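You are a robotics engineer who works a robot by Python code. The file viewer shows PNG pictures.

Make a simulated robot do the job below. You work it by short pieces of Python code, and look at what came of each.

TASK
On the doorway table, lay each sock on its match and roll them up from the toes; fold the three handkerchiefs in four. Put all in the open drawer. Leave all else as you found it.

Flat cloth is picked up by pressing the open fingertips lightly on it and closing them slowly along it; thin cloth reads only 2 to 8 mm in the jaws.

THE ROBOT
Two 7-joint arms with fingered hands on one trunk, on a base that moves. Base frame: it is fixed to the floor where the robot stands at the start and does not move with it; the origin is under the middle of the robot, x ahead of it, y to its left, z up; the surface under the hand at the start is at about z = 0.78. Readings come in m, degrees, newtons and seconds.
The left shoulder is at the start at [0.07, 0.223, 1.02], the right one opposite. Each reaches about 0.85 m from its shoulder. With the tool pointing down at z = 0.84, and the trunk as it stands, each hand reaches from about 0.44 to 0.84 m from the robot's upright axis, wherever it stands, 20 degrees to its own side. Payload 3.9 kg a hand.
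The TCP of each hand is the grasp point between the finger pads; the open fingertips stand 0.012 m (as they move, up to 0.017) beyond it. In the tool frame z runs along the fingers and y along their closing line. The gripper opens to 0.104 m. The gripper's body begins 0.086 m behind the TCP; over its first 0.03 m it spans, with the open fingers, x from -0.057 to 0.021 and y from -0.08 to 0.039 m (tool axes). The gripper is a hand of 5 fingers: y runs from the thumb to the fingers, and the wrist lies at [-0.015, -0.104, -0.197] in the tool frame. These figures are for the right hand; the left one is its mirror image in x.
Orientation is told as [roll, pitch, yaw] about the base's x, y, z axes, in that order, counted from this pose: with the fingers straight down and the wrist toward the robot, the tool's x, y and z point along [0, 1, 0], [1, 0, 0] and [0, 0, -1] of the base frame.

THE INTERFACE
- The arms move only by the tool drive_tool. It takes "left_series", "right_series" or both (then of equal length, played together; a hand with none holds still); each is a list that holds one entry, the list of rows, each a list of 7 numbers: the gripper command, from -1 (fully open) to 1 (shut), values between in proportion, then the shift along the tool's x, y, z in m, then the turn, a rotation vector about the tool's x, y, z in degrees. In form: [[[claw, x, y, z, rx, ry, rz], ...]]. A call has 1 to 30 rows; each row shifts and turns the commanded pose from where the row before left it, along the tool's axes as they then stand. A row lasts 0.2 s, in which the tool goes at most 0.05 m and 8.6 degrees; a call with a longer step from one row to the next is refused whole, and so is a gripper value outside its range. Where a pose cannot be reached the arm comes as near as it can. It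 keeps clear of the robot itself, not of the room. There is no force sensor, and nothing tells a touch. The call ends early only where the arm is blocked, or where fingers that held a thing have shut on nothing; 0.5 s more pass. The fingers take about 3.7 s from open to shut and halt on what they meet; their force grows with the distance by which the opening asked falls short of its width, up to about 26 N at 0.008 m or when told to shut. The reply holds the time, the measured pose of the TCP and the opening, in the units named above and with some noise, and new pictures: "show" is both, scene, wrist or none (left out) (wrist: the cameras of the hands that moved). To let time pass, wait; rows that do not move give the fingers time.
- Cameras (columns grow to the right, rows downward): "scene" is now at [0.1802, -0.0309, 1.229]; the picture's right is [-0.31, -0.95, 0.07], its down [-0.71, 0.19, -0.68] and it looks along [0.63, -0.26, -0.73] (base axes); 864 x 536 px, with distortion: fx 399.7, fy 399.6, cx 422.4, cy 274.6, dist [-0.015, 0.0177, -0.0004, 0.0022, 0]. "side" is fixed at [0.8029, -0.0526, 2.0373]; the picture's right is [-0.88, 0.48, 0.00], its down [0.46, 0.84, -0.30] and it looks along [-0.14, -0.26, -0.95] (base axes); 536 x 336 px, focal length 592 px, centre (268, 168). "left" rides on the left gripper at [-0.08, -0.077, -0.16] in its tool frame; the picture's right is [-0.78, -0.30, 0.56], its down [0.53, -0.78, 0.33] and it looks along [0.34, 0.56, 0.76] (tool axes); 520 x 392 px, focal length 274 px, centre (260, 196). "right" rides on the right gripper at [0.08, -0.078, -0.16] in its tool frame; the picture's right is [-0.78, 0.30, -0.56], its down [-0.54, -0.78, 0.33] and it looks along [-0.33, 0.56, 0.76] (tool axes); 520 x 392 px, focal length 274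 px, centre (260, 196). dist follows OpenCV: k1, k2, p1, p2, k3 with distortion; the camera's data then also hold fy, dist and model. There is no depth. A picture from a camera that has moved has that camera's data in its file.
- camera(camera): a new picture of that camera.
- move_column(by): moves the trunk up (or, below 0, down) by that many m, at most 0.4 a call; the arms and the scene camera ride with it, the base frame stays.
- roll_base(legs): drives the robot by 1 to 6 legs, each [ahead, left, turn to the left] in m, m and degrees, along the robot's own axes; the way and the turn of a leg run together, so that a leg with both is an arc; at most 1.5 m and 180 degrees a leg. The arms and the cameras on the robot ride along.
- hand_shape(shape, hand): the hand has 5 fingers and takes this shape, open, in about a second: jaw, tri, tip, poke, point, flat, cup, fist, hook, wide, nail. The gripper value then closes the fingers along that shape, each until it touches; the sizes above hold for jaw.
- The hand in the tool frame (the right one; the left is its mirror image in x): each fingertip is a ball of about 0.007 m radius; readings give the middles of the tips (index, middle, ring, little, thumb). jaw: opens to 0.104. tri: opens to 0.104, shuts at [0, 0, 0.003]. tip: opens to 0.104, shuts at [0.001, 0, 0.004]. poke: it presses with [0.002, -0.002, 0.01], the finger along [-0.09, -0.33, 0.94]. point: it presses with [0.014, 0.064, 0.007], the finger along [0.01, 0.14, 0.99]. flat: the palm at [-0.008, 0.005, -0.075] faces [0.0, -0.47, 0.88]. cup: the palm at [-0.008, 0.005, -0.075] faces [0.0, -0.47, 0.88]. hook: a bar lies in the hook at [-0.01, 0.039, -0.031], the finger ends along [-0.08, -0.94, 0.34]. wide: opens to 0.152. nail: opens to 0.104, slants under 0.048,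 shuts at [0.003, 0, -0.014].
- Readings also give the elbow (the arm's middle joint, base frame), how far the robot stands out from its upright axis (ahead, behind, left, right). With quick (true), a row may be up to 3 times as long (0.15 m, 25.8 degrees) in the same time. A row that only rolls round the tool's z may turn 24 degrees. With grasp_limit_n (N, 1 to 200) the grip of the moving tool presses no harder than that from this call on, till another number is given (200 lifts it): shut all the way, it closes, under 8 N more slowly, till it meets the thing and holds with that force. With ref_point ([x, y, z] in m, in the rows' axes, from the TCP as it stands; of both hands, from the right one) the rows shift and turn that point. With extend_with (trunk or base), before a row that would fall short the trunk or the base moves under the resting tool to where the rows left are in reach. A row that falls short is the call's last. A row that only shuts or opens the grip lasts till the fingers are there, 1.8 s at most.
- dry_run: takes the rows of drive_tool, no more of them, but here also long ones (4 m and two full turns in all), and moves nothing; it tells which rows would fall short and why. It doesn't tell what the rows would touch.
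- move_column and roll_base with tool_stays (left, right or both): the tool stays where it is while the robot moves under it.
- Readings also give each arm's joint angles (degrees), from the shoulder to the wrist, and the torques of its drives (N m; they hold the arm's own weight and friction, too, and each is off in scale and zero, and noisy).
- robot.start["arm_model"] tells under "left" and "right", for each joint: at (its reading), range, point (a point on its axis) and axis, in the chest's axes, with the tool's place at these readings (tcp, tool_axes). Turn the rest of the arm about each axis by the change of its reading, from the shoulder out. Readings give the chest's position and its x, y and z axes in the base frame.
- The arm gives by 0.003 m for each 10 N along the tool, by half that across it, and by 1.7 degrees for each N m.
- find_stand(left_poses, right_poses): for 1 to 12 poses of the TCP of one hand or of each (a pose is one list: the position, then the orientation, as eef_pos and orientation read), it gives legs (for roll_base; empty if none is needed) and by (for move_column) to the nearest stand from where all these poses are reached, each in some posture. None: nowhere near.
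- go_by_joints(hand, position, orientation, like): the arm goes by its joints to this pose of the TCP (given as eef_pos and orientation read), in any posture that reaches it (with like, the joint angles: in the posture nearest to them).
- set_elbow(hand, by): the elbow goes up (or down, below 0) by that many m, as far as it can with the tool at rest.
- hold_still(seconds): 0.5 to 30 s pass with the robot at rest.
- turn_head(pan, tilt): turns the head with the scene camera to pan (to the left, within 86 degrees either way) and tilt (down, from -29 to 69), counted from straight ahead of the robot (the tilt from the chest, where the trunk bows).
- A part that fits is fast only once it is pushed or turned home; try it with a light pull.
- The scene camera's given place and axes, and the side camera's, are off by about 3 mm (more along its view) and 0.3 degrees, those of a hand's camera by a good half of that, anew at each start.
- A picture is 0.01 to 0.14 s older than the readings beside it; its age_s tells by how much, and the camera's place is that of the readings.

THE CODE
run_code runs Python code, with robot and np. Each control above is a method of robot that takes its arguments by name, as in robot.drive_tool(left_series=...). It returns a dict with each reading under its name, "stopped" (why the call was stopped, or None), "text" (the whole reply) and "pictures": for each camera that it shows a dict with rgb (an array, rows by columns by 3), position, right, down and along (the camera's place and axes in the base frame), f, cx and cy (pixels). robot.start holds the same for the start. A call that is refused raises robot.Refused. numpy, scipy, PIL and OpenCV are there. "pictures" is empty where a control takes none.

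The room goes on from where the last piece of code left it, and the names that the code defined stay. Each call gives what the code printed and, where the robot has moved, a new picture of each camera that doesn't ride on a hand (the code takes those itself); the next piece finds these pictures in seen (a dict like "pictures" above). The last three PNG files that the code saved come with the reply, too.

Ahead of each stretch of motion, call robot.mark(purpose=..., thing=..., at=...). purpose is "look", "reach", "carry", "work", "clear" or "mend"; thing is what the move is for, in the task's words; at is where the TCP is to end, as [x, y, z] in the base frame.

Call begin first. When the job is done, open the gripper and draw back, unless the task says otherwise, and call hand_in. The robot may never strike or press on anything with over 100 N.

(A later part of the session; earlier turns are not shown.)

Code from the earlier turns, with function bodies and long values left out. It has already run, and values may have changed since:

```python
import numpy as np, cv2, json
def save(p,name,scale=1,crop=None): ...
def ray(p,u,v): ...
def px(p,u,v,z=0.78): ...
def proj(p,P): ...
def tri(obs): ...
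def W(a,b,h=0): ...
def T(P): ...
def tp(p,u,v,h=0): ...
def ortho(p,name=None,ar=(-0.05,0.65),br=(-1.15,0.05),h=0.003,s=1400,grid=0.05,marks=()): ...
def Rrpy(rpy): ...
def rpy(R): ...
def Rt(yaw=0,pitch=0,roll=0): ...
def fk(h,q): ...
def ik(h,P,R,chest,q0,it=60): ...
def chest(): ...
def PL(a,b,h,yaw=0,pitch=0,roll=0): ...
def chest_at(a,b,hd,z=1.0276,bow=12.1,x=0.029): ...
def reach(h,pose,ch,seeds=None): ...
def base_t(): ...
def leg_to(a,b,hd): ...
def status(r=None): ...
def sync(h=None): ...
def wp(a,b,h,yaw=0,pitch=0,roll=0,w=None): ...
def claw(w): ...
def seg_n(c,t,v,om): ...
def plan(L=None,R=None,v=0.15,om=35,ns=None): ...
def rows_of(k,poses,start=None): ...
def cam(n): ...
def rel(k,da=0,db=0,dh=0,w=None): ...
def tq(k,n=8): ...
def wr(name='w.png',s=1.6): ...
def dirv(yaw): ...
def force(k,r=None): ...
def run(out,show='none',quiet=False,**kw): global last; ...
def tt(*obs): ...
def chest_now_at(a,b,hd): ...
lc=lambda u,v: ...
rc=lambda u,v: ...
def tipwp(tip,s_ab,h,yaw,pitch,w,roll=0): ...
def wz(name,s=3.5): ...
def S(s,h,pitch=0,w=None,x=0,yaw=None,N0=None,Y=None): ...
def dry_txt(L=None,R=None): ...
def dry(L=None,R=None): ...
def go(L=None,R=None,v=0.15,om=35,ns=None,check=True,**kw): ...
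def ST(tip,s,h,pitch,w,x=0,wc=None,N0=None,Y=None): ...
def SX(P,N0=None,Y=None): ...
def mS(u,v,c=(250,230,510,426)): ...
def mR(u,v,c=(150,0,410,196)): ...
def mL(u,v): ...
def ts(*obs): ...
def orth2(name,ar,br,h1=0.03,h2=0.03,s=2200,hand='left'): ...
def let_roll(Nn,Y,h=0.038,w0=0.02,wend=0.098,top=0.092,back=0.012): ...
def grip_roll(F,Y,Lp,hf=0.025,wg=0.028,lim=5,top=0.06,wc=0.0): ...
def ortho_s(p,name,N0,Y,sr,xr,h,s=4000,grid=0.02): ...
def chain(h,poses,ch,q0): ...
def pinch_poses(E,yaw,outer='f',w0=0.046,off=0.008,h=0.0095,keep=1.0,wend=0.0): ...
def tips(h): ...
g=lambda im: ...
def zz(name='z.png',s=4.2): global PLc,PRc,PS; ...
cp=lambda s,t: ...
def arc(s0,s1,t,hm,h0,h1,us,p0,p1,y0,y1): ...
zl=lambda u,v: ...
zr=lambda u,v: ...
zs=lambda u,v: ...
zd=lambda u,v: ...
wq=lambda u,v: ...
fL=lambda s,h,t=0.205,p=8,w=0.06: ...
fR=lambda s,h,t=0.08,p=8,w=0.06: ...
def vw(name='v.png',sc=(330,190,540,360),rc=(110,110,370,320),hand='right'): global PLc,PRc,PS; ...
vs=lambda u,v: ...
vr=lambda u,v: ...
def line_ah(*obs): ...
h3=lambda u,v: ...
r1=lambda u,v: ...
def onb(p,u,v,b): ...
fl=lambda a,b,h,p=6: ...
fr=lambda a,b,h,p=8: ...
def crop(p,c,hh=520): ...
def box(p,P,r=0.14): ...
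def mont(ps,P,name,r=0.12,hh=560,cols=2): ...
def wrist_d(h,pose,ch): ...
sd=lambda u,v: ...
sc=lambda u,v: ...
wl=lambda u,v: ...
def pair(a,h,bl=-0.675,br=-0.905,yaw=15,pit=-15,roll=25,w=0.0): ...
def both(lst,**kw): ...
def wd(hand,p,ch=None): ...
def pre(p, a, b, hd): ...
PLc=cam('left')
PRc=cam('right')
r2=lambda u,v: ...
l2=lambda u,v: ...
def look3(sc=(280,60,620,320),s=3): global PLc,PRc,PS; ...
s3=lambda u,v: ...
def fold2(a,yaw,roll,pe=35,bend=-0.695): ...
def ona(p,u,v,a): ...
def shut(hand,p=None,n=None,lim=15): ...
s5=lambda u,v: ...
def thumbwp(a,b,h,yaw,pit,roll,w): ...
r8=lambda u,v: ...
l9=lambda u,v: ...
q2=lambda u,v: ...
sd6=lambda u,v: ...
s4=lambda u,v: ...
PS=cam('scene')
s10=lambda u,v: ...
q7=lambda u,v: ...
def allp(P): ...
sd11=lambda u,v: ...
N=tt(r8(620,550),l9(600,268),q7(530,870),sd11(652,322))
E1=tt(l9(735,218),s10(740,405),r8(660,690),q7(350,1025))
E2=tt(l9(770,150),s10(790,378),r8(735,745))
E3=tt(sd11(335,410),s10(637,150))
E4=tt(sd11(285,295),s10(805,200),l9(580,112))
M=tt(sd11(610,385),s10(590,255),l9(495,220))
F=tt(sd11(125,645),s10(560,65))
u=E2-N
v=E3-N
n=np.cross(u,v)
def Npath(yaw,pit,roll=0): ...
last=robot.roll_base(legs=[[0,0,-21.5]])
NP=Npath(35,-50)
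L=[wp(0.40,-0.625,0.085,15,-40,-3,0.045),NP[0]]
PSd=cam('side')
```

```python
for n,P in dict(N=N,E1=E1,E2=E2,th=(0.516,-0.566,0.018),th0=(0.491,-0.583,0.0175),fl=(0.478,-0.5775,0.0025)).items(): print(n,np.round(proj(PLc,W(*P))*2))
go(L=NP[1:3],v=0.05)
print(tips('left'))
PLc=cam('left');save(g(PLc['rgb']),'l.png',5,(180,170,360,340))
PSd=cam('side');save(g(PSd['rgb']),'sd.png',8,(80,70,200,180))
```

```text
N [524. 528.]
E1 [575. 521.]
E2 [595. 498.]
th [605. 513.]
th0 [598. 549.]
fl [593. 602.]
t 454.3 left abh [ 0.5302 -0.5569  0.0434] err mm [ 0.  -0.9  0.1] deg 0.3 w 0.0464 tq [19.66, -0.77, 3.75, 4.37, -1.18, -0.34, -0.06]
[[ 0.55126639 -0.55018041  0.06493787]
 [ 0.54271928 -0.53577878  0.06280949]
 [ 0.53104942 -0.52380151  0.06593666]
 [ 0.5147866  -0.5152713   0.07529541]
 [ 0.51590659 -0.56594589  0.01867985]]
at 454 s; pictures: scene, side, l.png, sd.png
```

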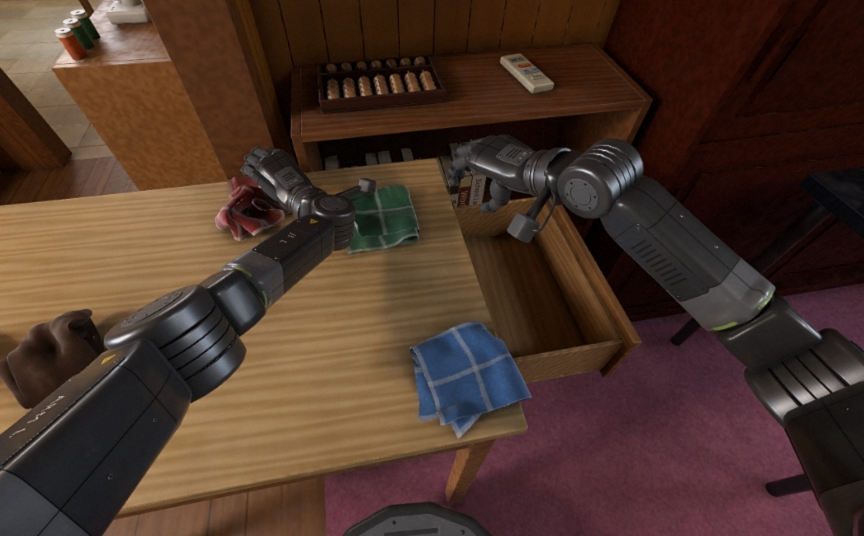

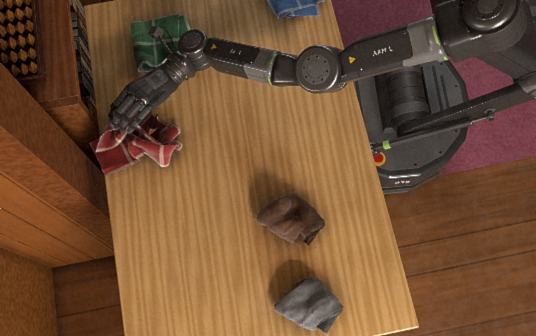

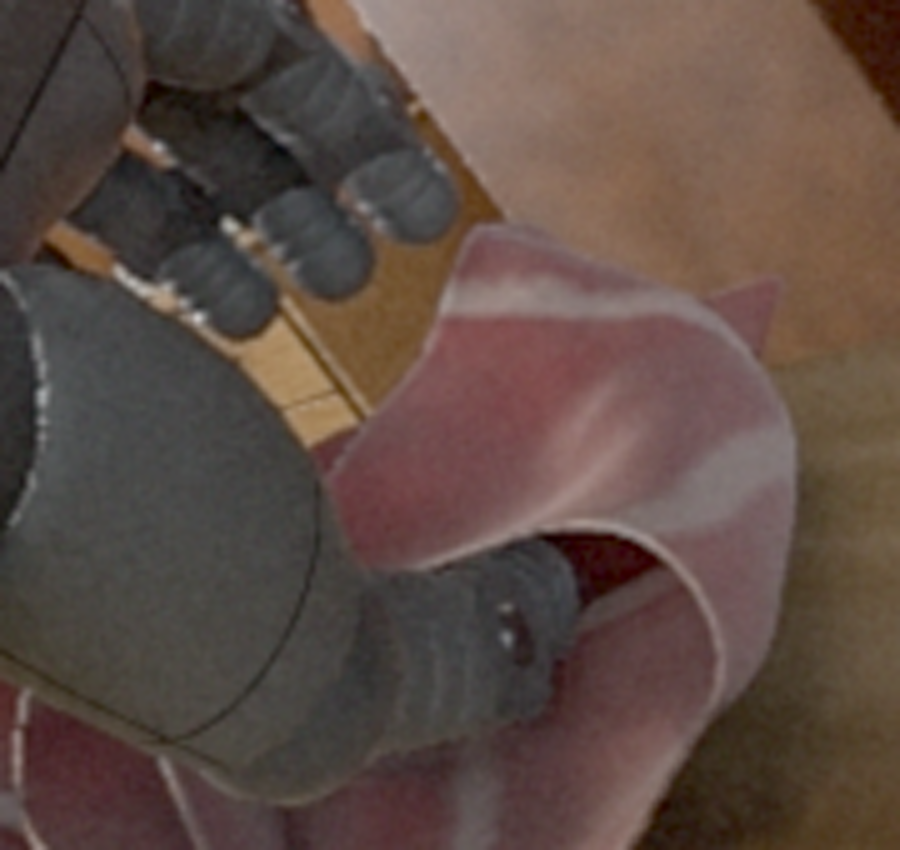

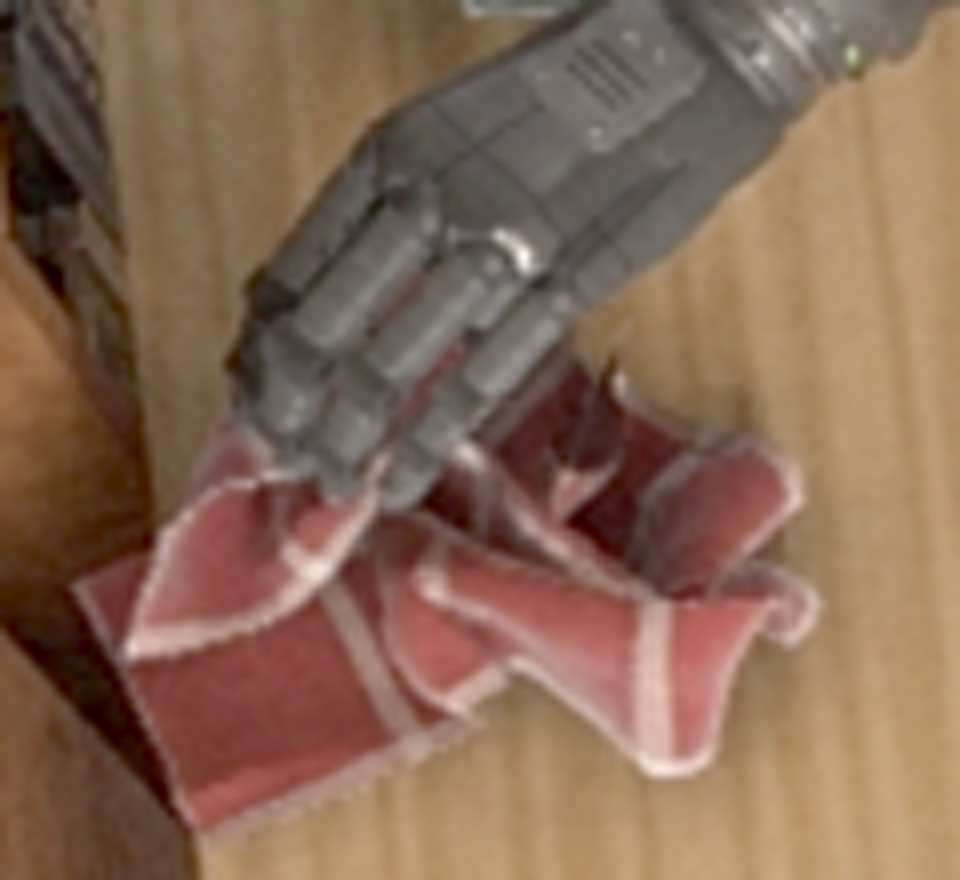

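```python
go(L=[wp(0.521,-0.563,0.040,35,-50,0,0.014)],ns=[7])
shut('left',wp(0.518,-0.565,0.039,35,-50,0,0.0),n=4)
status()
PLc=cam('left');a1=g(PLc['rgb'])[170:340,180:360]
robot.mark(purpose="carry",thing="red handkerchief, lift by a corner",at=list(W(0.30,-0.56,0.39)))
go(L=[wp(0.51,-0.565,0.11,28,-42,0,0.0)],v=0.1)
look3(sc=(160,60,430,290),s=4)
save(np.hstack([a1,g(PLc['rgb'])[170:340,180:360]]),'l.png',4)
```

```text
t 456.1 left abh [ 0.5213 -0.5648  0.0403] err mm [ 0.3 -1.8  0.3] deg 0.4 w 0.0156 tq [19.67, -0.71, 3.85, 4.29, -1.16, -0.22, -0.03]
t 458.0 left abh [ 0.5183 -0.5665  0.0394] err mm [ 0.3 -1.5  0.4] deg 0.4 w 0.0048 tq [19.48, -1.66, 3.9, 4.06, -1.18, -0.23, 0.0]
t 458.0 stopped None
left abh [ 0.5183 -0.5665  0.0394] rpy [  0.2 -50.1  34.5] w 0.0048 q [62.1, 2.6, -69.5, 35.7, -35.7, -72.4, 105.7] tq [19.48, -1.66, 3.9, 4.06, -1.18, -0.23, 0.0]
right abh [ 0.3397 -0.8941  0.1218] rpy [-10.  -25.1  38.7] w 0.05 q [48.4, 39.1, -41.3, 100.2, 51.3, -45.9, -3.7] tq [13.26, 3.36, 7.02, 3.53, -0.02, 1.03, 0.1]
t 459.4 left abh [ 0.5097 -0.5662  0.1104] err mm [-0.3 -1.2  0.4] deg 0.3 w 0.002 tq [19.35, -0.49, 5.94, 4.49, -1.34, 0.22, 0.03]
at 459 s; pictures: scene, side, s.png, r.png, l.png
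```

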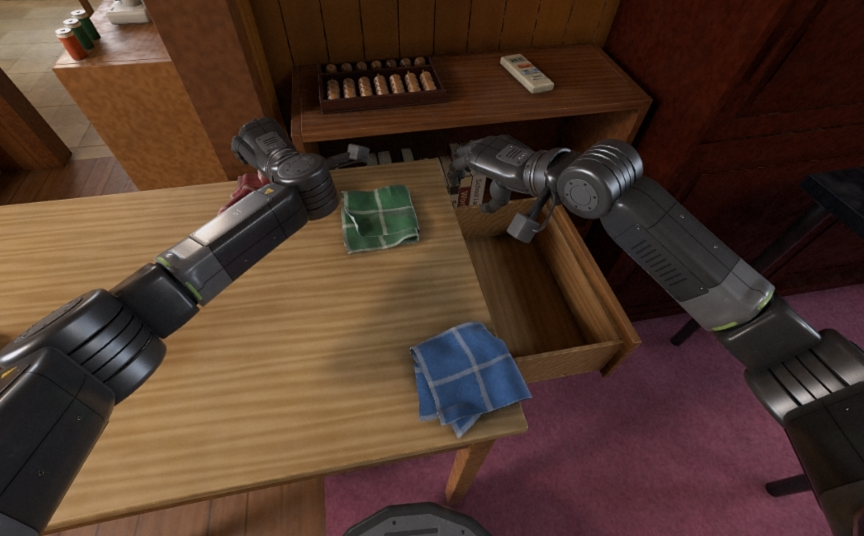

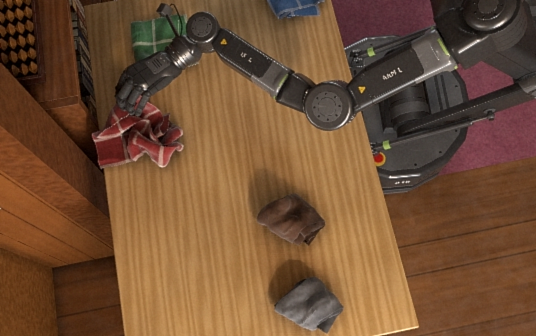

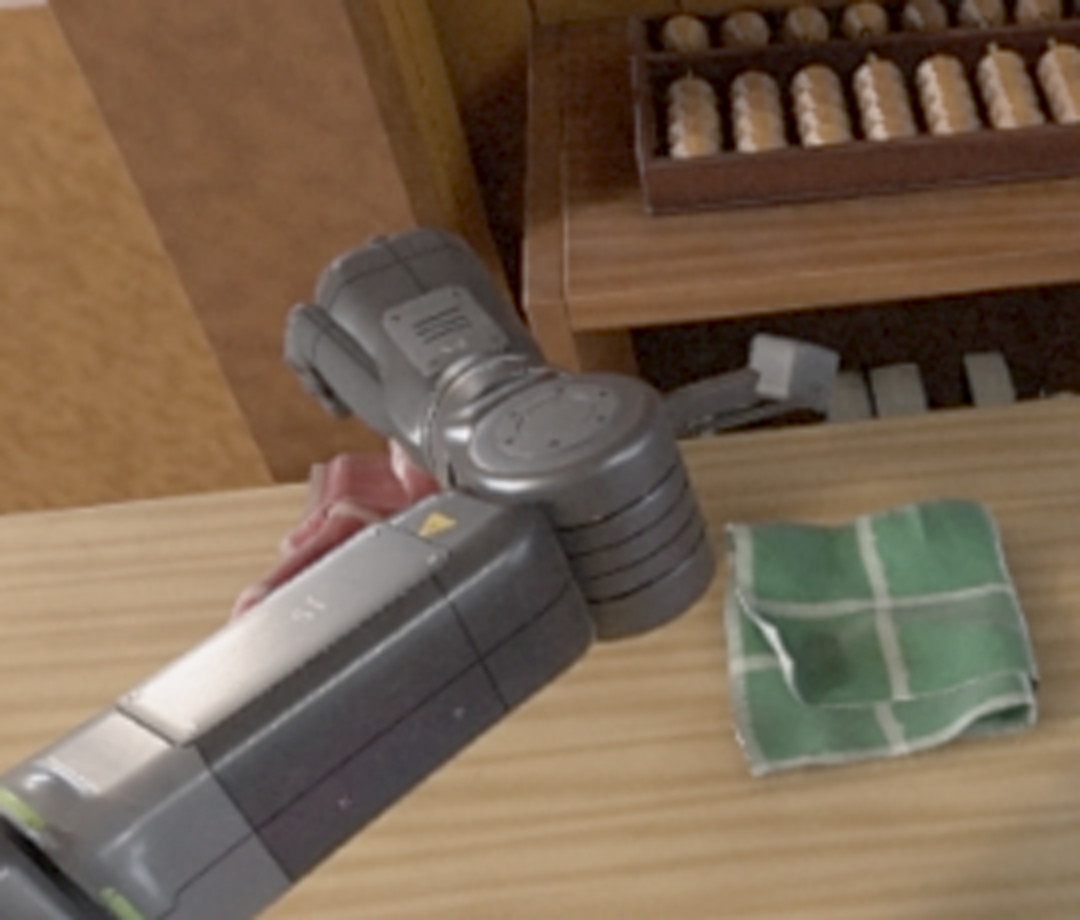

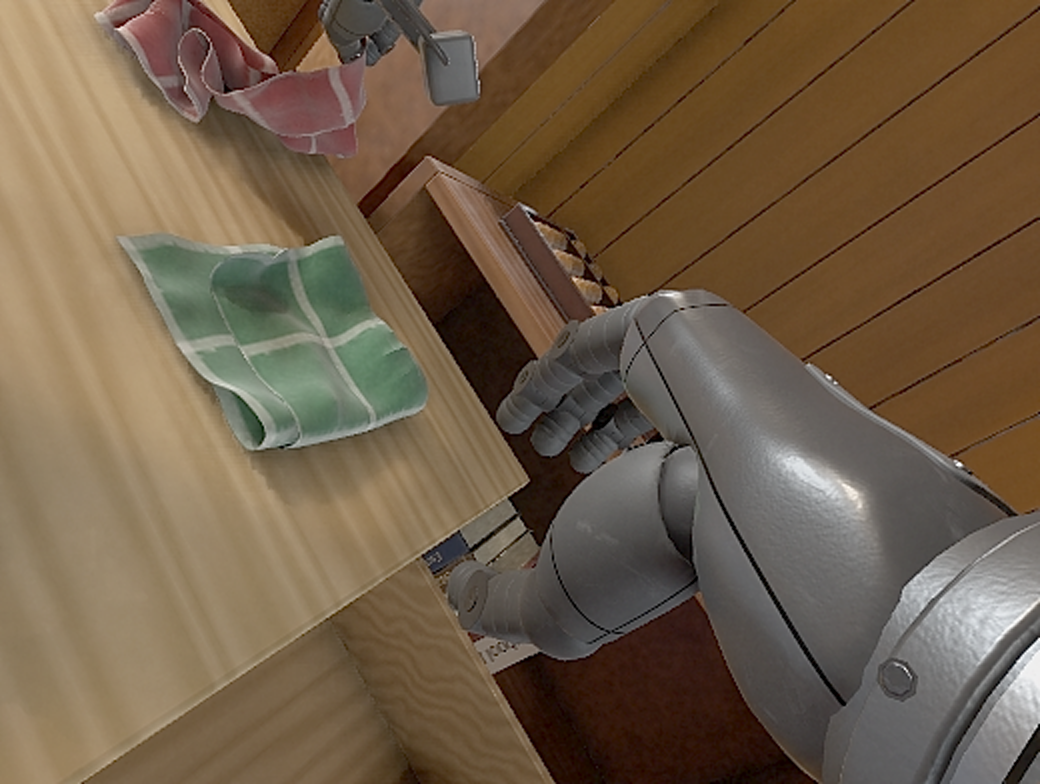

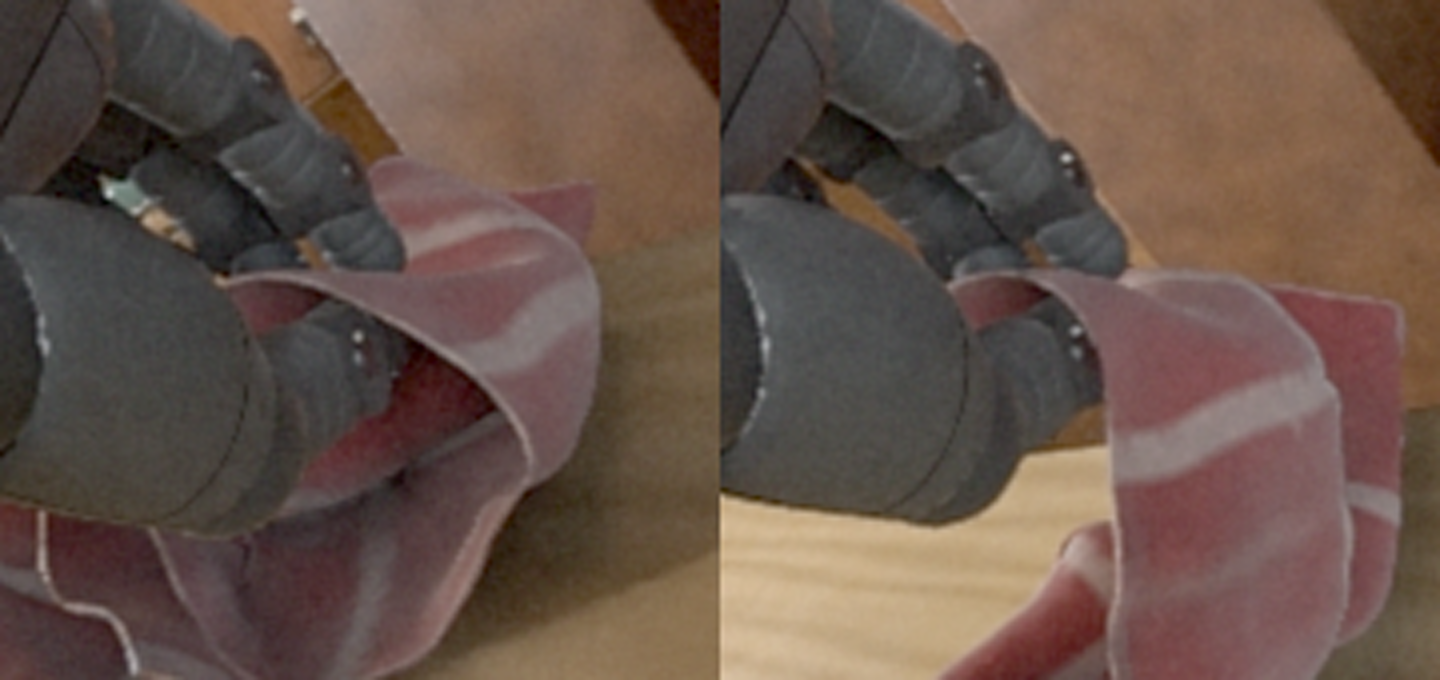

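```python
L=[wp(0.45,-0.565,0.27,10,-28,0,0.0),wp(0.30,-0.58,0.39,-12,-15,-10,0.0)]
go(L=L,v=0.16,om=35)
status()
look3(sc=(130,0,450,330),s=3)
PSd=cam('side');save(g(PSd['rgb']),'sd.png',5,(100,0,300,180));save(g(PS['rgb']),'s.png',3,(130,0,450,330));save(g(PRc['rgb']),'r.png',2)
```

```text
t 463.2 left abh [ 0.3003 -0.5818  0.3896] err mm [ 0.3 -1.8 -0.4] deg 0.2 w 0.002 tq [16.15, 0.45, 6.27, 1.42, -0.66, 0.98, -0.04]
t 463.2 stopped None
left abh [ 0.3003 -0.5818  0.3896] rpy [-10.2 -15.  -12. ] w 0.002 q [83.3, 37.3, -33.4, 108.0, 57.5, -99.0, 44.0] tq [16.15, 0.45, 6.27, 1.42, -0.66, 0.98, -0.04]
right abh [ 0.3398 -0.8932  0.1219] rpy [-10.  -25.1  38.8] w 0.05 q [48.4, 39.0, -41.3, 100.0, 51.3, -45.9, -3.8] tq [13.1, 3.5, 6.87, 3.47, -0.02, 1.04, 0.08]
at 464 s; pictures: scene, side, sd.png, s.png, r.png
```

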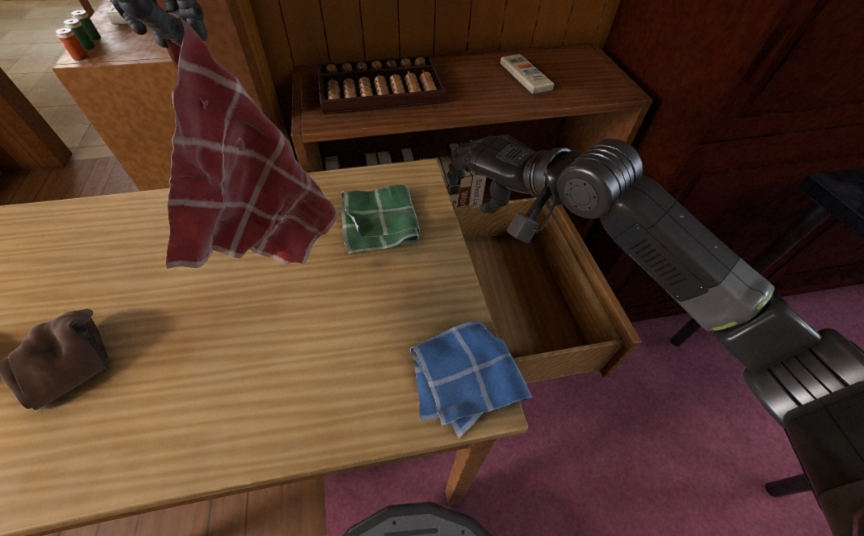

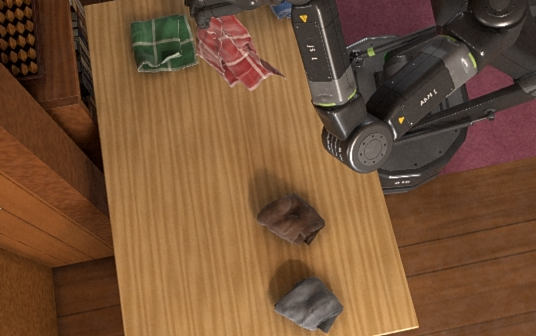

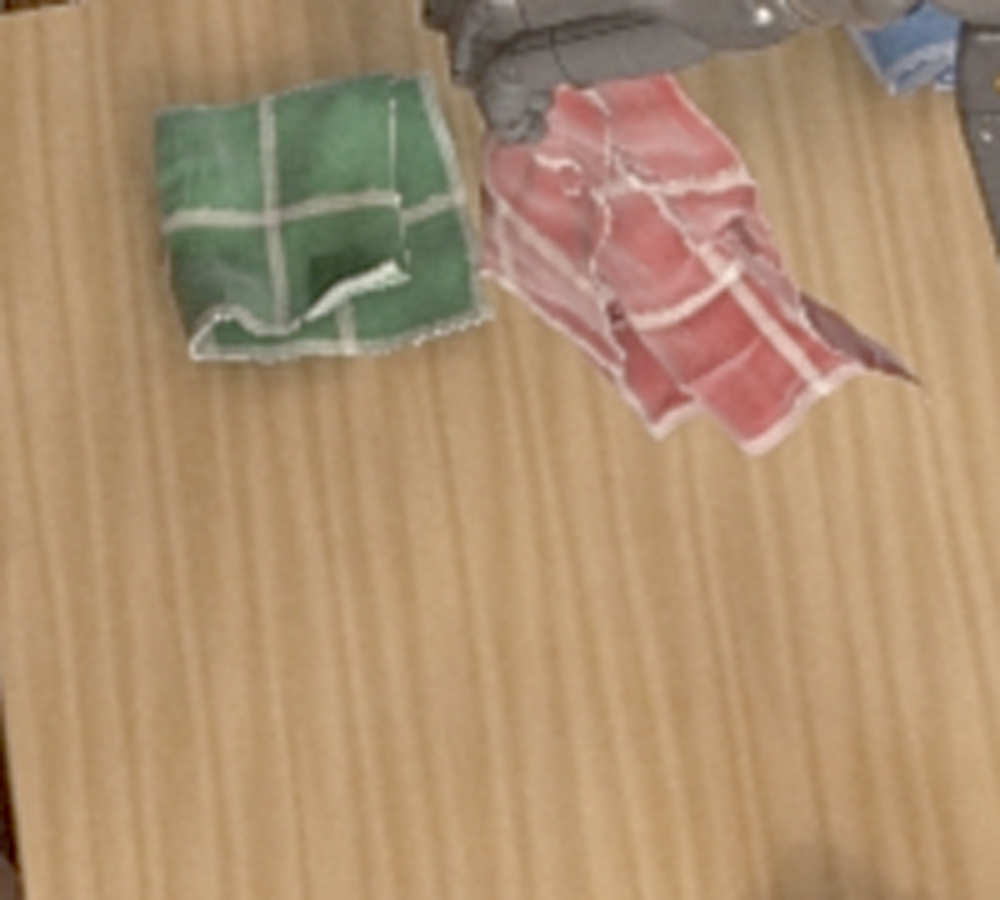

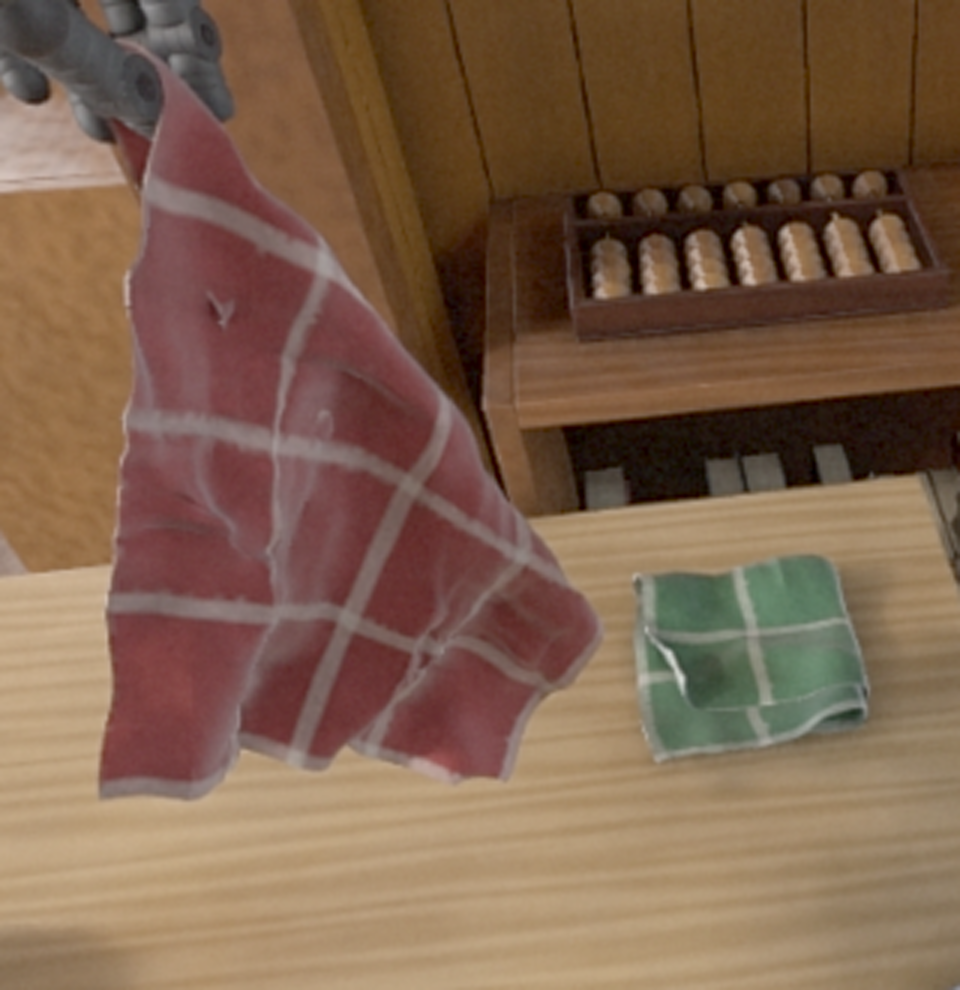

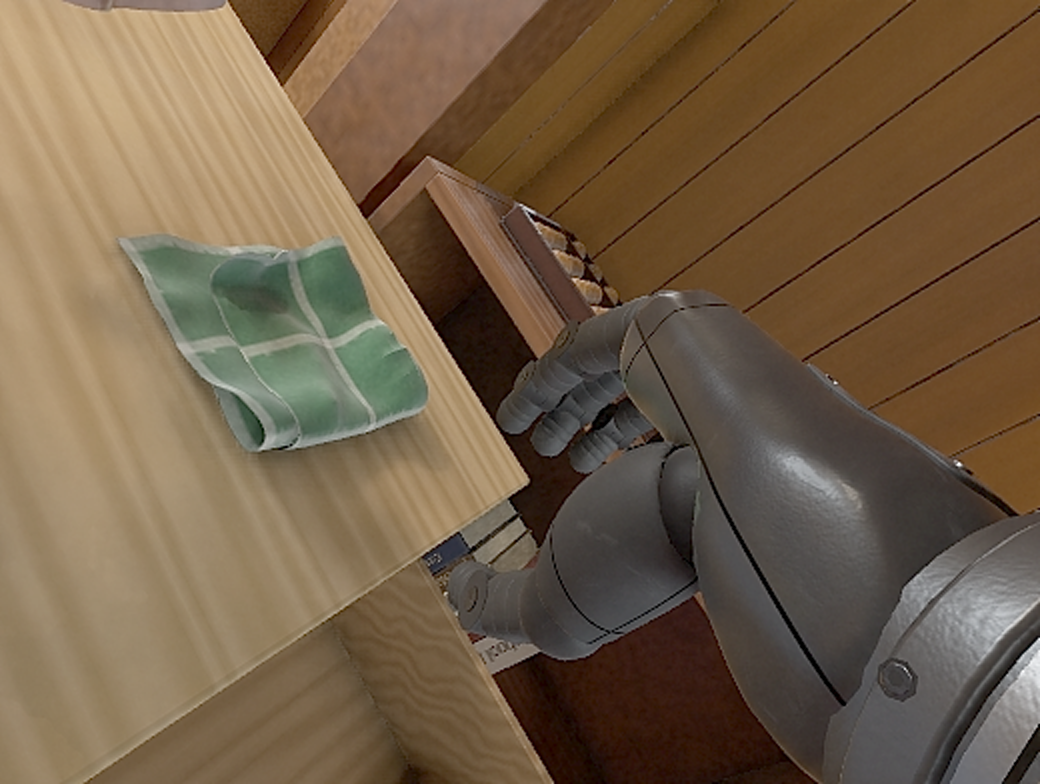

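```python
robot.hold_still(seconds=1.0) if False else None
PS=cam('scene');PSd=cam('side');PLc=cam('left')
save(g(PSd['rgb']),'sd.png',7,(170,0,310,110));save(g(PS['rgb']),'s.png',3,(130,0,450,330));save(g(PLc['rgb']),'l.png',2)
```

```text
at 466 s; pictures: sd.png, s.png, l.png
```

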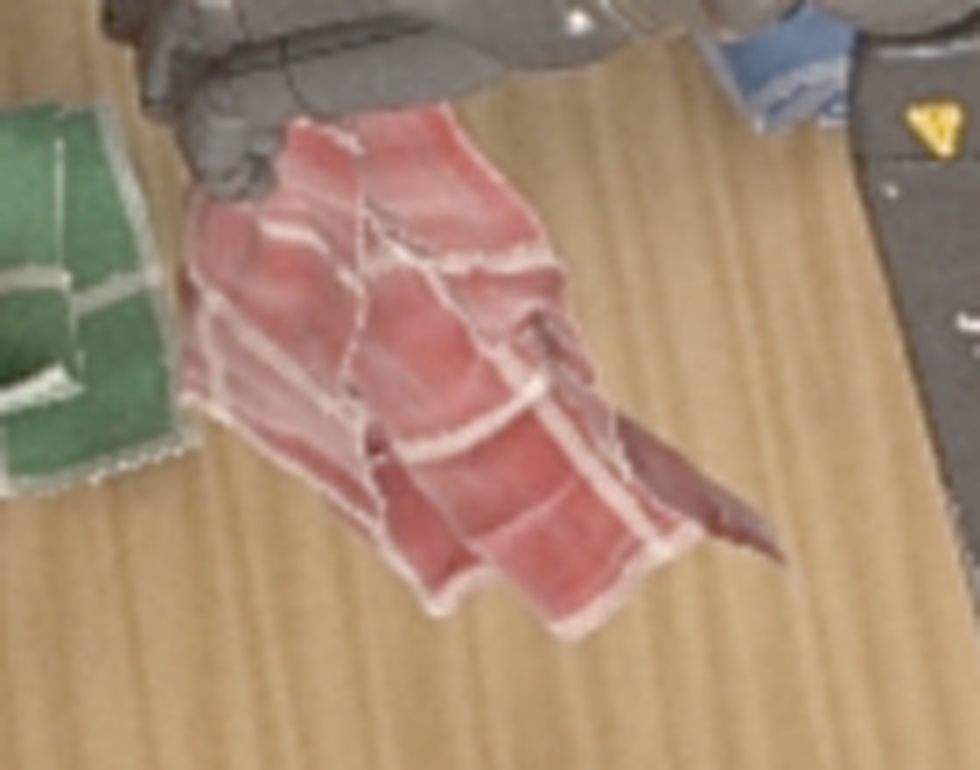

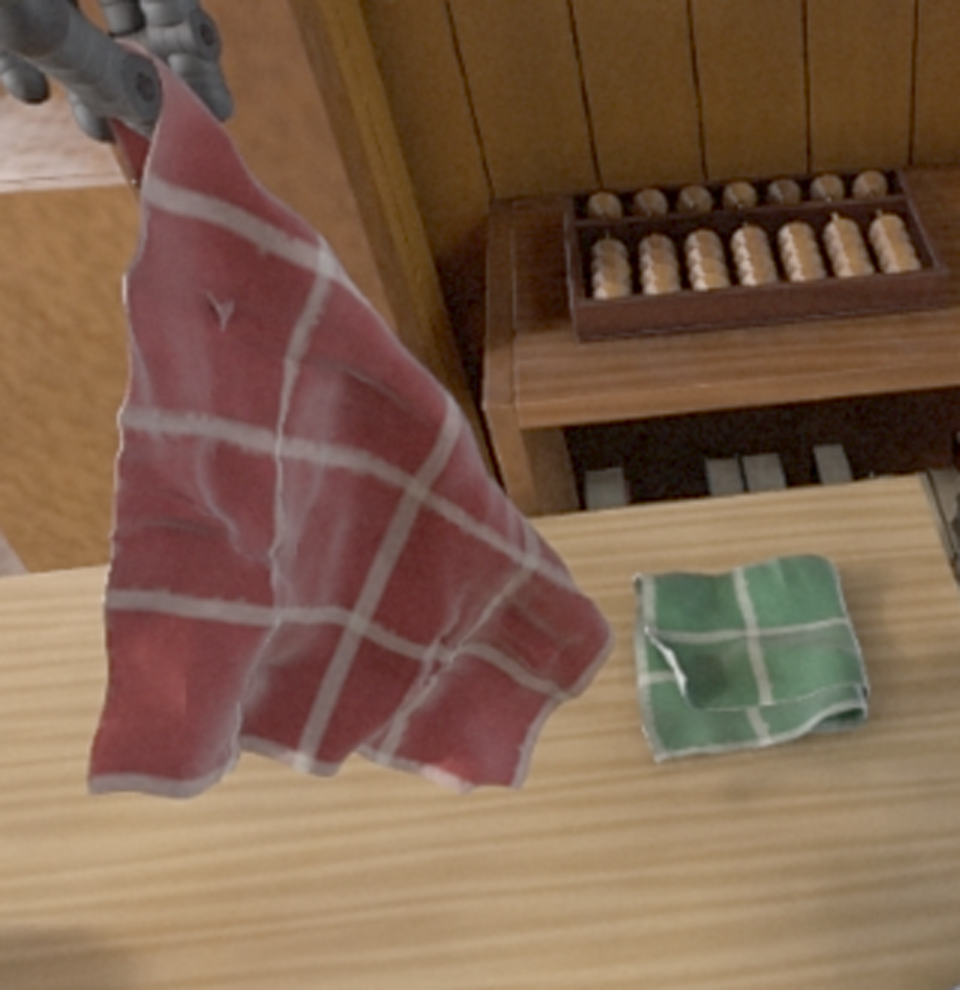

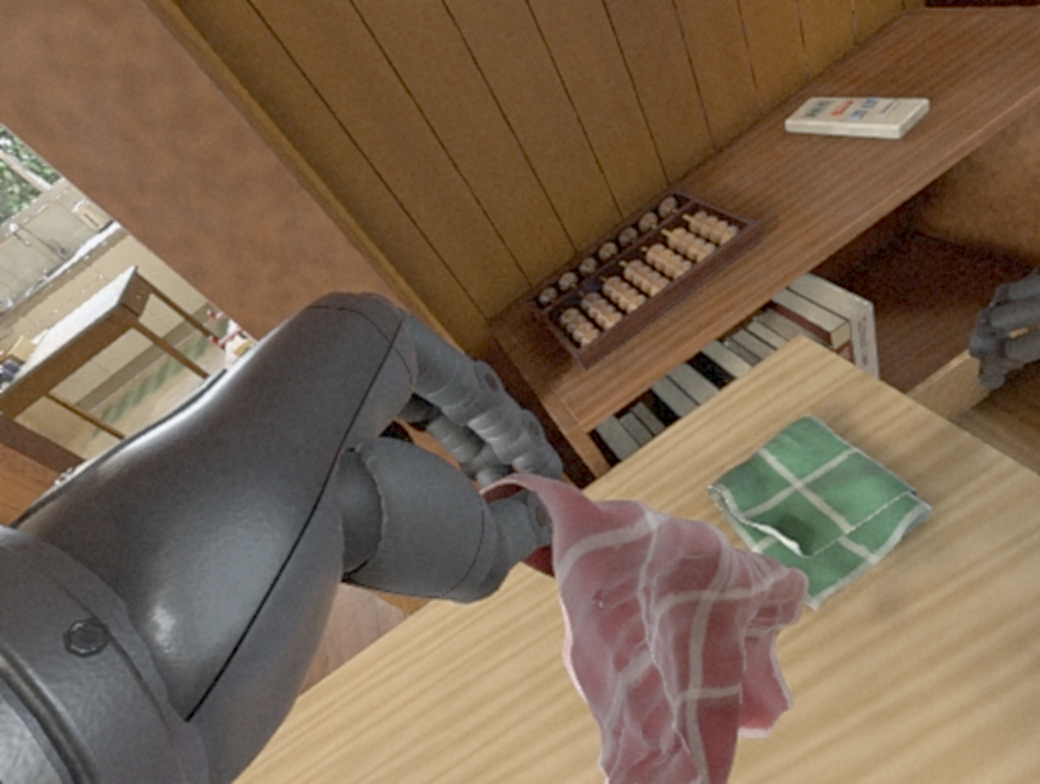

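```python
s3=lambda u,v:(PS,130+u/3,v/3)
sd7=lambda u,v:(PSd,170+u/7,v/7)
def ray_curve(p,u,v,q,hs):
    for h in hs:
        P=np.array(tp(p,u,v,h));print('   ',np.round(P,3),np.round((proj(PSd,W(*P))-[170,0])*7),np.round(proj(PLc,W(*P))*2))
print('K');K=tt(s3(90,792),sd7(785,562))
print('line3 edge');ray_curve(*s3(108,600),PSd,(0.19,0.21,0.23,0.25))
print('bottom edge bend');ray_curve(*s3(200,795),PSd,(0.11,0.13,0.15,0.17))
print('x31');ray_curve(*s3(278,615),PSd,(0.17,0.19,0.21))
print('line2 edge');tt(s3(122,418),l2(605,760));ray_curve(*s3(122,418),PSd,(0.27,0.29))
print('line1 edge');tt(s3(145,185),l2(557,572))
print('D');tt(s3(520,785),l2(785,712))
```

```text
K
[ 0.1852 -0.4952  0.2198] [2.8 2.8]
line3 edge
    [ 0.326 -0.459  0.19 ] [318. 823.] [504. 737.]
    [ 0.301 -0.473  0.21 ] [395. 730.] [522. 761.]
    [ 0.276 -0.488  0.23 ] [473. 636.] [544. 790.]
    [ 0.25  -0.502  0.25 ] [553. 540.] [572. 828.]
bottom edge bend
    [ 0.276 -0.472  0.11 ] [502. 854.] [607. 831.]
    [ 0.257 -0.483  0.13 ] [554. 783.] [625. 853.]
    [ 0.239 -0.494  0.15 ] [608. 709.] [645. 878.]
    [ 0.22  -0.505  0.17 ] [663. 634.] [670. 909.]
x31
    [ 0.326 -0.525  0.17 ] [285. 640.] [602. 686.]
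    [ 0.302 -0.535  0.19 ] [357. 563.] [622. 705.]
    [ 0.278 -0.545  0.21 ] [430. 483.] [647. 729.]
line2 edge
[ 0.2384 -0.5483  0.3299] [1.9 1.9]
    [ 0.338 -0.5    0.27 ] [222. 571.] [486. 642.]
    [ 0.305 -0.516  0.29 ] [331. 460.] [512. 672.]
line1 edge
[ 0.2715 -0.5747  0.3851] [1.9 1.9]
D
[ 0.2823 -0.6129  0.0764] [2.4 2.4]
at 466 s; pictures: none, as the robot has not moved
```

```python
for (aL,bL,yL) in ((0.36,-0.70,35),(0.38,-0.74,30),(0.36,-0.66,45)):
    dy=np.radians(yL+12);Rm=np.array([[np.cos(dy),-np.sin(dy)],[np.sin(dy),np.cos(dy)]])
    Kp=np.array([aL,bL])+Rm@np.array([-0.115,0.087]);bis=Rm@np.array([0.53,-0.85])
    for yR in (-75,-90):
      for ro in (45,65):
        P=Kp+0.028*bis
        pl=wp(aL,bL,0.40,yL,-15,-10,0.0)
        L=[pl,pl,pl]
        R=[wp(0.15,-0.86,0.22,-30,-10,30,0.05),wp(P[0]-0.07,P[1],0.24,yR,0,ro,0.05),wp(P[0],P[1],0.233,yR,0,ro,0.05)]
        print((aL,bL,yL),np.round(Kp,3),yR,ro,dry_txt(L,R)[:200].replace('\n',' '))
```

```text
(0.36, -0.7, 35) [ 0.218 -0.725] -75 45 right hand would fall short: row 1, 2, 3 (row 1: joint 4 at its end (1 is at the shoulder); short by 0.024 m and 7.0 degrees; the last pose is in reach with the trunk moved by -0.05 m; with extend_wit
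(0.36, -0.7, 35) [ 0.218 -0.725] -75 65 right hand would fall short: row 1, 2 (row 1: joint 4 at its end (1 is at the shoulder); short by 0.024 m and 7.0 degrees; another posture of the arm reaches the last pose; with extend_with the robot 
(0.36, -0.7, 35) [ 0.218 -0.725] -90 45 right hand would fall short: row 1, 2, 3 (row 1: joint 4 at its end (1 is at the shoulder); short by 0.024 m and 7.0 degrees; another posture of the arm reaches the last pose; with extend_with the rob
(0.36, -0.7, 35) [ 0.218 -0.725] -90 65 right hand would fall short: row 1, 2, 3 (row 1: joint 4 at its end (1 is at the shoulder); short by 0.024 m and 7.0 degrees; the last pose is in reach with the trunk moved by -0.05 m; with extend_wit
(0.38, -0.74, 30) [ 0.236 -0.752] -75 45 right hand would fall short: row 1, 2, 3 (row 1: joint 4 at its end (1 is at the shoulder); short by 0.024 m and 7.0 degrees; the last pose is in reach with the trunk moved by -0.05 m; with extend_wit
(0.38, -0.74, 30) [ 0.236 -0.752] -75 65 right hand would fall short: row 1, 2 (row 1: joint 4 at its end (1 is at the shoulder); short by 0.024 m and 7.0 degrees; another posture of the arm reaches the last pose; with extend_with the robot 
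(0.38, -0.74, 30) [ 0.236 -0.752] -90 45 right hand would fall short: row 1, 2, 3 (row 1: joint 4 at its end (1 is at the shoulder); short by 0.024 m and 7.0 degrees; another posture of the arm reaches the last pose; with extend_with the rob
(0.38, -0.74, 30) [ 0.236 -0.752] -90 65 right hand would fall short: row 1, 2, 3 (row 1: joint 4 at its end (1 is at the shoulder); short by 0.024 m and 7.0 degrees; another posture of the arm reaches the last pose; with extend_with the rob
(0.36, -0.66, 45) [ 0.224 -0.709] -75 45 right hand would fall short: row 1, 2, 3 (row 1: joint 4 at its end (1 is at the shoulder); short by 0.024 m and 7.0 degrees; another posture of the arm reaches the last pose; with extend_with the rob
(0.36, -0.66, 45) [ 0.224 -0.709] -75 65 right hand would fall short: row 1, 2 (row 1: joint 4 at its end (1 is at the shoulder); short by 0.024 m and 7.0 degrees; another posture of the arm reaches the last pose; with extend_with the robot 
(0.36, -0.66, 45) [ 0.224 -0.709] -90 45 right hand would fall short: row 1, 2, 3 (row 1: joint 4 at its end (1 is at the shoulder); short by 0.024 m and 7.0 degrees; another posture of the arm reaches the last pose; with extend_with the rob
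(0.36, -0.66, 45) [ 0.224 -0.709] -90 65 right hand would fall short: row 1, 2, 3 (row 1: joint 4 at its end (1 is at the shoulder); short by 0.024 m and 7.0 degrees; the last pose is in reach with the trunk moved by -0.05 m; with extend_wit
at 466 s; pictures: scene, side
```

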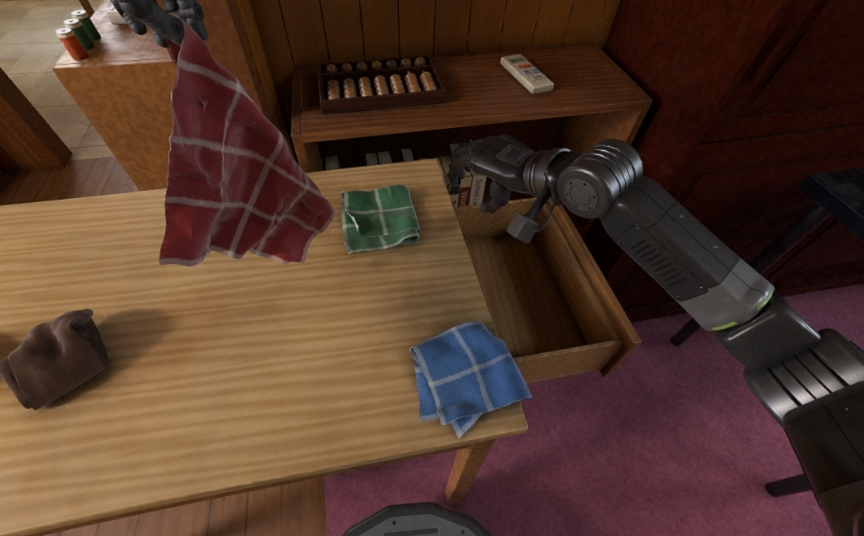

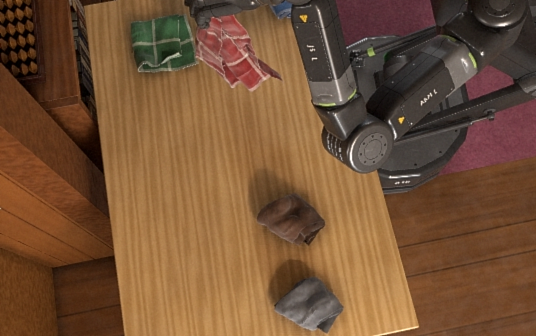

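```python
for (aL,bL,yL) in ((0.45,-0.68,33),(0.45,-0.73,28),(0.48,-0.68,33)):
    dy=np.radians(yL+12);Rm=np.array([[np.cos(dy),-np.sin(dy)],[np.sin(dy),np.cos(dy)]])
    Kp=np.array([aL,bL])+Rm@np.array([-0.115,0.087]);bis=Rm@np.array([0.53,-0.85])
    for yR in (-75,-90):
      for ro in (35,50,65):
        P=Kp+0.028*bis
        pl=wp(aL,bL,0.39,yL,-18,-10,0.0)
        L=[pl,pl,pl]
        R=[wp(0.26,-0.84,0.19,-25,-10,20,0.05),wp(P[0]-0.065,P[1],0.235,yR,0,ro,0.05),wp(P[0],P[1],0.223,yR,0,ro,0.05)]
        print((aL,bL,yL),np.round(Kp,3),yR,ro,dry_txt(L,R)[:140].replace('\n',' '))
```

```text
(0.45, -0.68, 33) [ 0.307 -0.7  ] -75 35 every row is in reach left fingertips at the last pose, as now bent (base frame): [[0.742, -0.738, 1.17], [0.737, -0.723, 1.167], [0.728, -0
(0.45, -0.68, 33) [ 0.307 -0.7  ] -75 50 right hand would fall short: row 2 (row 2: the arm would meet the robot's body; short by 0.008 m and 3.0 degrees; another posture of the arm
(0.45, -0.68, 33) [ 0.307 -0.7  ] -75 65 every row is in reach left fingertips at the last pose, as now bent (base frame): [[0.742, -0.738, 1.17], [0.737, -0.723, 1.167], [0.728, -0
(0.45, -0.68, 33) [ 0.307 -0.7  ] -90 35 right hand would fall short: row 2, 3 (row 2: joint 6, 7 at its end (1 is at the shoulder); short by 0.015 m and 7.0 degrees; another postur
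(0.45, -0.68, 33) [ 0.307 -0.7  ] -90 50 right hand would fall short: row 2, 3 (row 2: the arm would meet the robot's body; short by 0.04 m and 19.0 degrees; the last pose is in rea
(0.45, -0.68, 33) [ 0.307 -0.7  ] -90 65 right hand would fall short: row 2 (row 2: the arm would meet the robot's body; short by 0.009 m and 5.0 degrees; the last pose is in reach 
(0.45, -0.73, 28) [ 0.306 -0.737] -75 35 every row is in reach left fingertips at the last pose, as now bent (base frame): [[0.727, -0.787, 1.17], [0.723, -0.772, 1.167], [0.715, -0
(0.45, -0.73, 28) [ 0.306 -0.737] -75 50 every row is in reach left fingertips at the last pose, as now bent (base frame): [[0.727, -0.787, 1.17], [0.723, -0.772, 1.167], [0.715, -0
(0.45, -0.73, 28) [ 0.306 -0.737] -75 65 every row is in reach left fingertips at the last pose, as now bent (base frame): [[0.727, -0.787, 1.17], [0.723, -0.772, 1.167], [0.715, -0
(0.45, -0.73, 28) [ 0.306 -0.737] -90 35 right hand would fall short: row 2, 3 (row 2: joint 6, 7 at its end (1 is at the shoulder); short by 0.011 m and 7.0 degrees; another postur
(0.45, -0.73, 28) [ 0.306 -0.737] -90 50 right hand would fall short: row 2, 3 (row 2: the arm would meet the robot's body; short by 0.023 m and 16.0 degrees; the last pose is in re
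(0.45, -0.73, 28) [ 0.306 -0.737] -90 65 every row is in reach left fingertips at the last pose, as now bent (base frame): [[0.727, -0.787, 1.17], [0.723, -0.772, 1.167], [0.715, -0
(0.48, -0.68, 33) [ 0.337 -0.7  ] -75 35 right hand would fall short: row 3 (row 3: the arm would meet the other arm; short by 0.048 m and 0.0 degrees; another posture of the arm re
(0.48, -0.68, 33) [ 0.337 -0.7  ] -75 50 every row is in reach left fingertips at the last pose, as now bent (base frame): [[0.771, -0.747, 1.17], [0.766, -0.732, 1.167], [0.756, -0
(0.48, -0.68, 33) [ 0.337 -0.7  ] -75 65 every row is in reach left fingertips at the last pose, as now bent (base frame): [[0.771, -0.747, 1.17], [0.766, -0.732, 1.167], [0.756, -0
(0.48, -0.68, 33) [ 0.337 -0.7  ] -90 35 right hand would fall short: row 2, 3 (row 2: the arm would meet the other arm; short by 0.021 m and 9.0 degrees; another posture of the arm
(0.48, -0.68, 33) [ 0.337 -0.7  ] -90 50 right hand would fall short: row 2, 3 (row 2: the arm would meet the robot's body; short by 0.031 m and 15.0 degrees; another posture of the
(0.48, -0.68, 33) [ 0.337 -0.7  ] -90 65 every row is in reach left fingertips at the last pose, as now bent (base frame): [[0.771, -0.747, 1.17], [0.766, -0.732, 1.167], [0.756, -0
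at 466 s; pictures: scene, side
```

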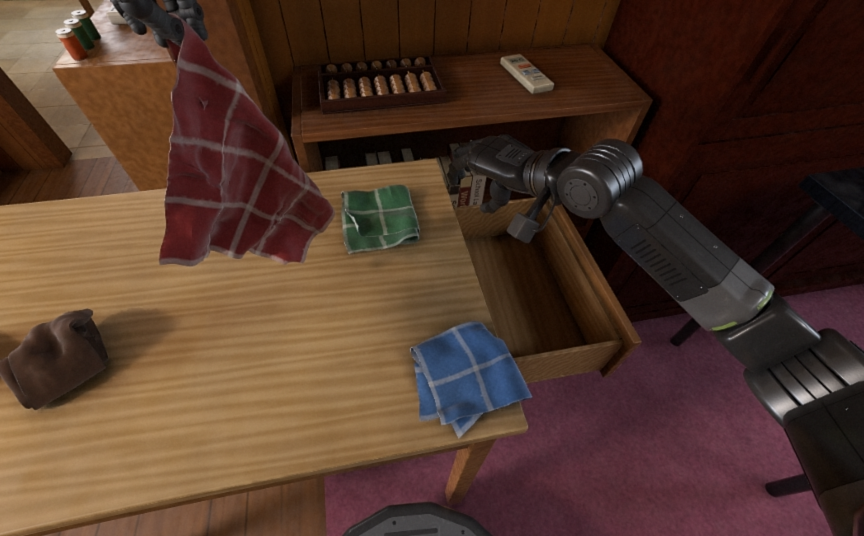

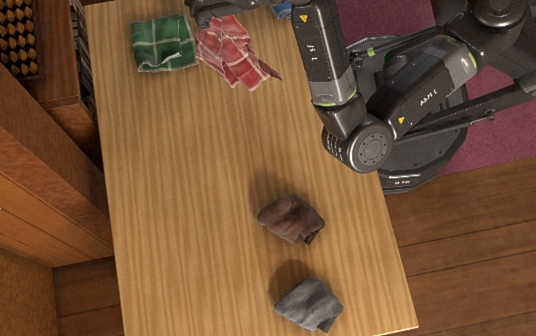

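```python
robot.mark(purpose="reach",thing="red handkerchief, second corner",at=list(W(0.355,-0.745,0.223)))
L=[wp(0.39,-0.645,0.392,10,-17,-10,0.0),wp(0.47,-0.72,0.39,33,-18,-10,0.0)]
R=[wp(0.28,-0.86,0.18,-20,-10,22,0.05),wp(0.265,-0.755,0.232,-72,0,60,0.055)]
print(dry_txt(L,R)[:200])
go(L=L,R=R,v=0.1,om=40)
status()
import time
time.sleep(2.0)
look3(sc=(250,0,560,330),s=3)
PSd=cam('side');save(g(PSd['rgb']),'sd.png',5,(70,0,300,140));save(g(PS['rgb']),'s.png',3,(250,0,560,330));save(g(PRc['rgb']),'r.png',2)
```

```text
every row is in reach
left fingertips at the last pose, as now bent (base frame): [[0.749, -0.782, 1.17], [0.744, -0.767, 1.167], [0.735, -0.753, 1.166], [0.729, -0.736, 1.176], [0.735, -0.781, 1.168]
t 470.2 left abh [ 0.4702 -0.7222  0.3901] err mm [ 0.2 -2.2  0.1] deg 0.2 w 0.0016 tq [19.96, 1.14, 4.79, 3.56, -1.08, 0.49, 0.02]
t 470.2 right abh [ 0.2651 -0.7549  0.232 ] err mm [0.1 0.1 0. ] deg 0.3 w 0.0544 tq [11.26, -3.6, 3.37, 3.65, -0.64, 0.79, -0.03]
t 470.2 stopped None
left abh [ 0.4702 -0.7222  0.3901] rpy [-10.2 -18.   33.2] w 0.0016 q [104.4, -5.5, -61.3, 41.3, 21.9, -92.9, 72.6] tq [19.96, 1.14, 4.79, 3.56, -1.08, 0.49, 0.02]
right abh [ 0.2651 -0.7549  0.232 ] rpy [ 60.   -0.2 -72.2] w 0.0544 q [44.4, -3.2, -51.1, 116.3, -34.5, -111.5, 117.5] tq [11.26, -3.6, 3.37, 3.65, -0.64, 0.79, -0.03]
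at 473 s; pictures: scene, side, sd.png, s.png, r.png
```

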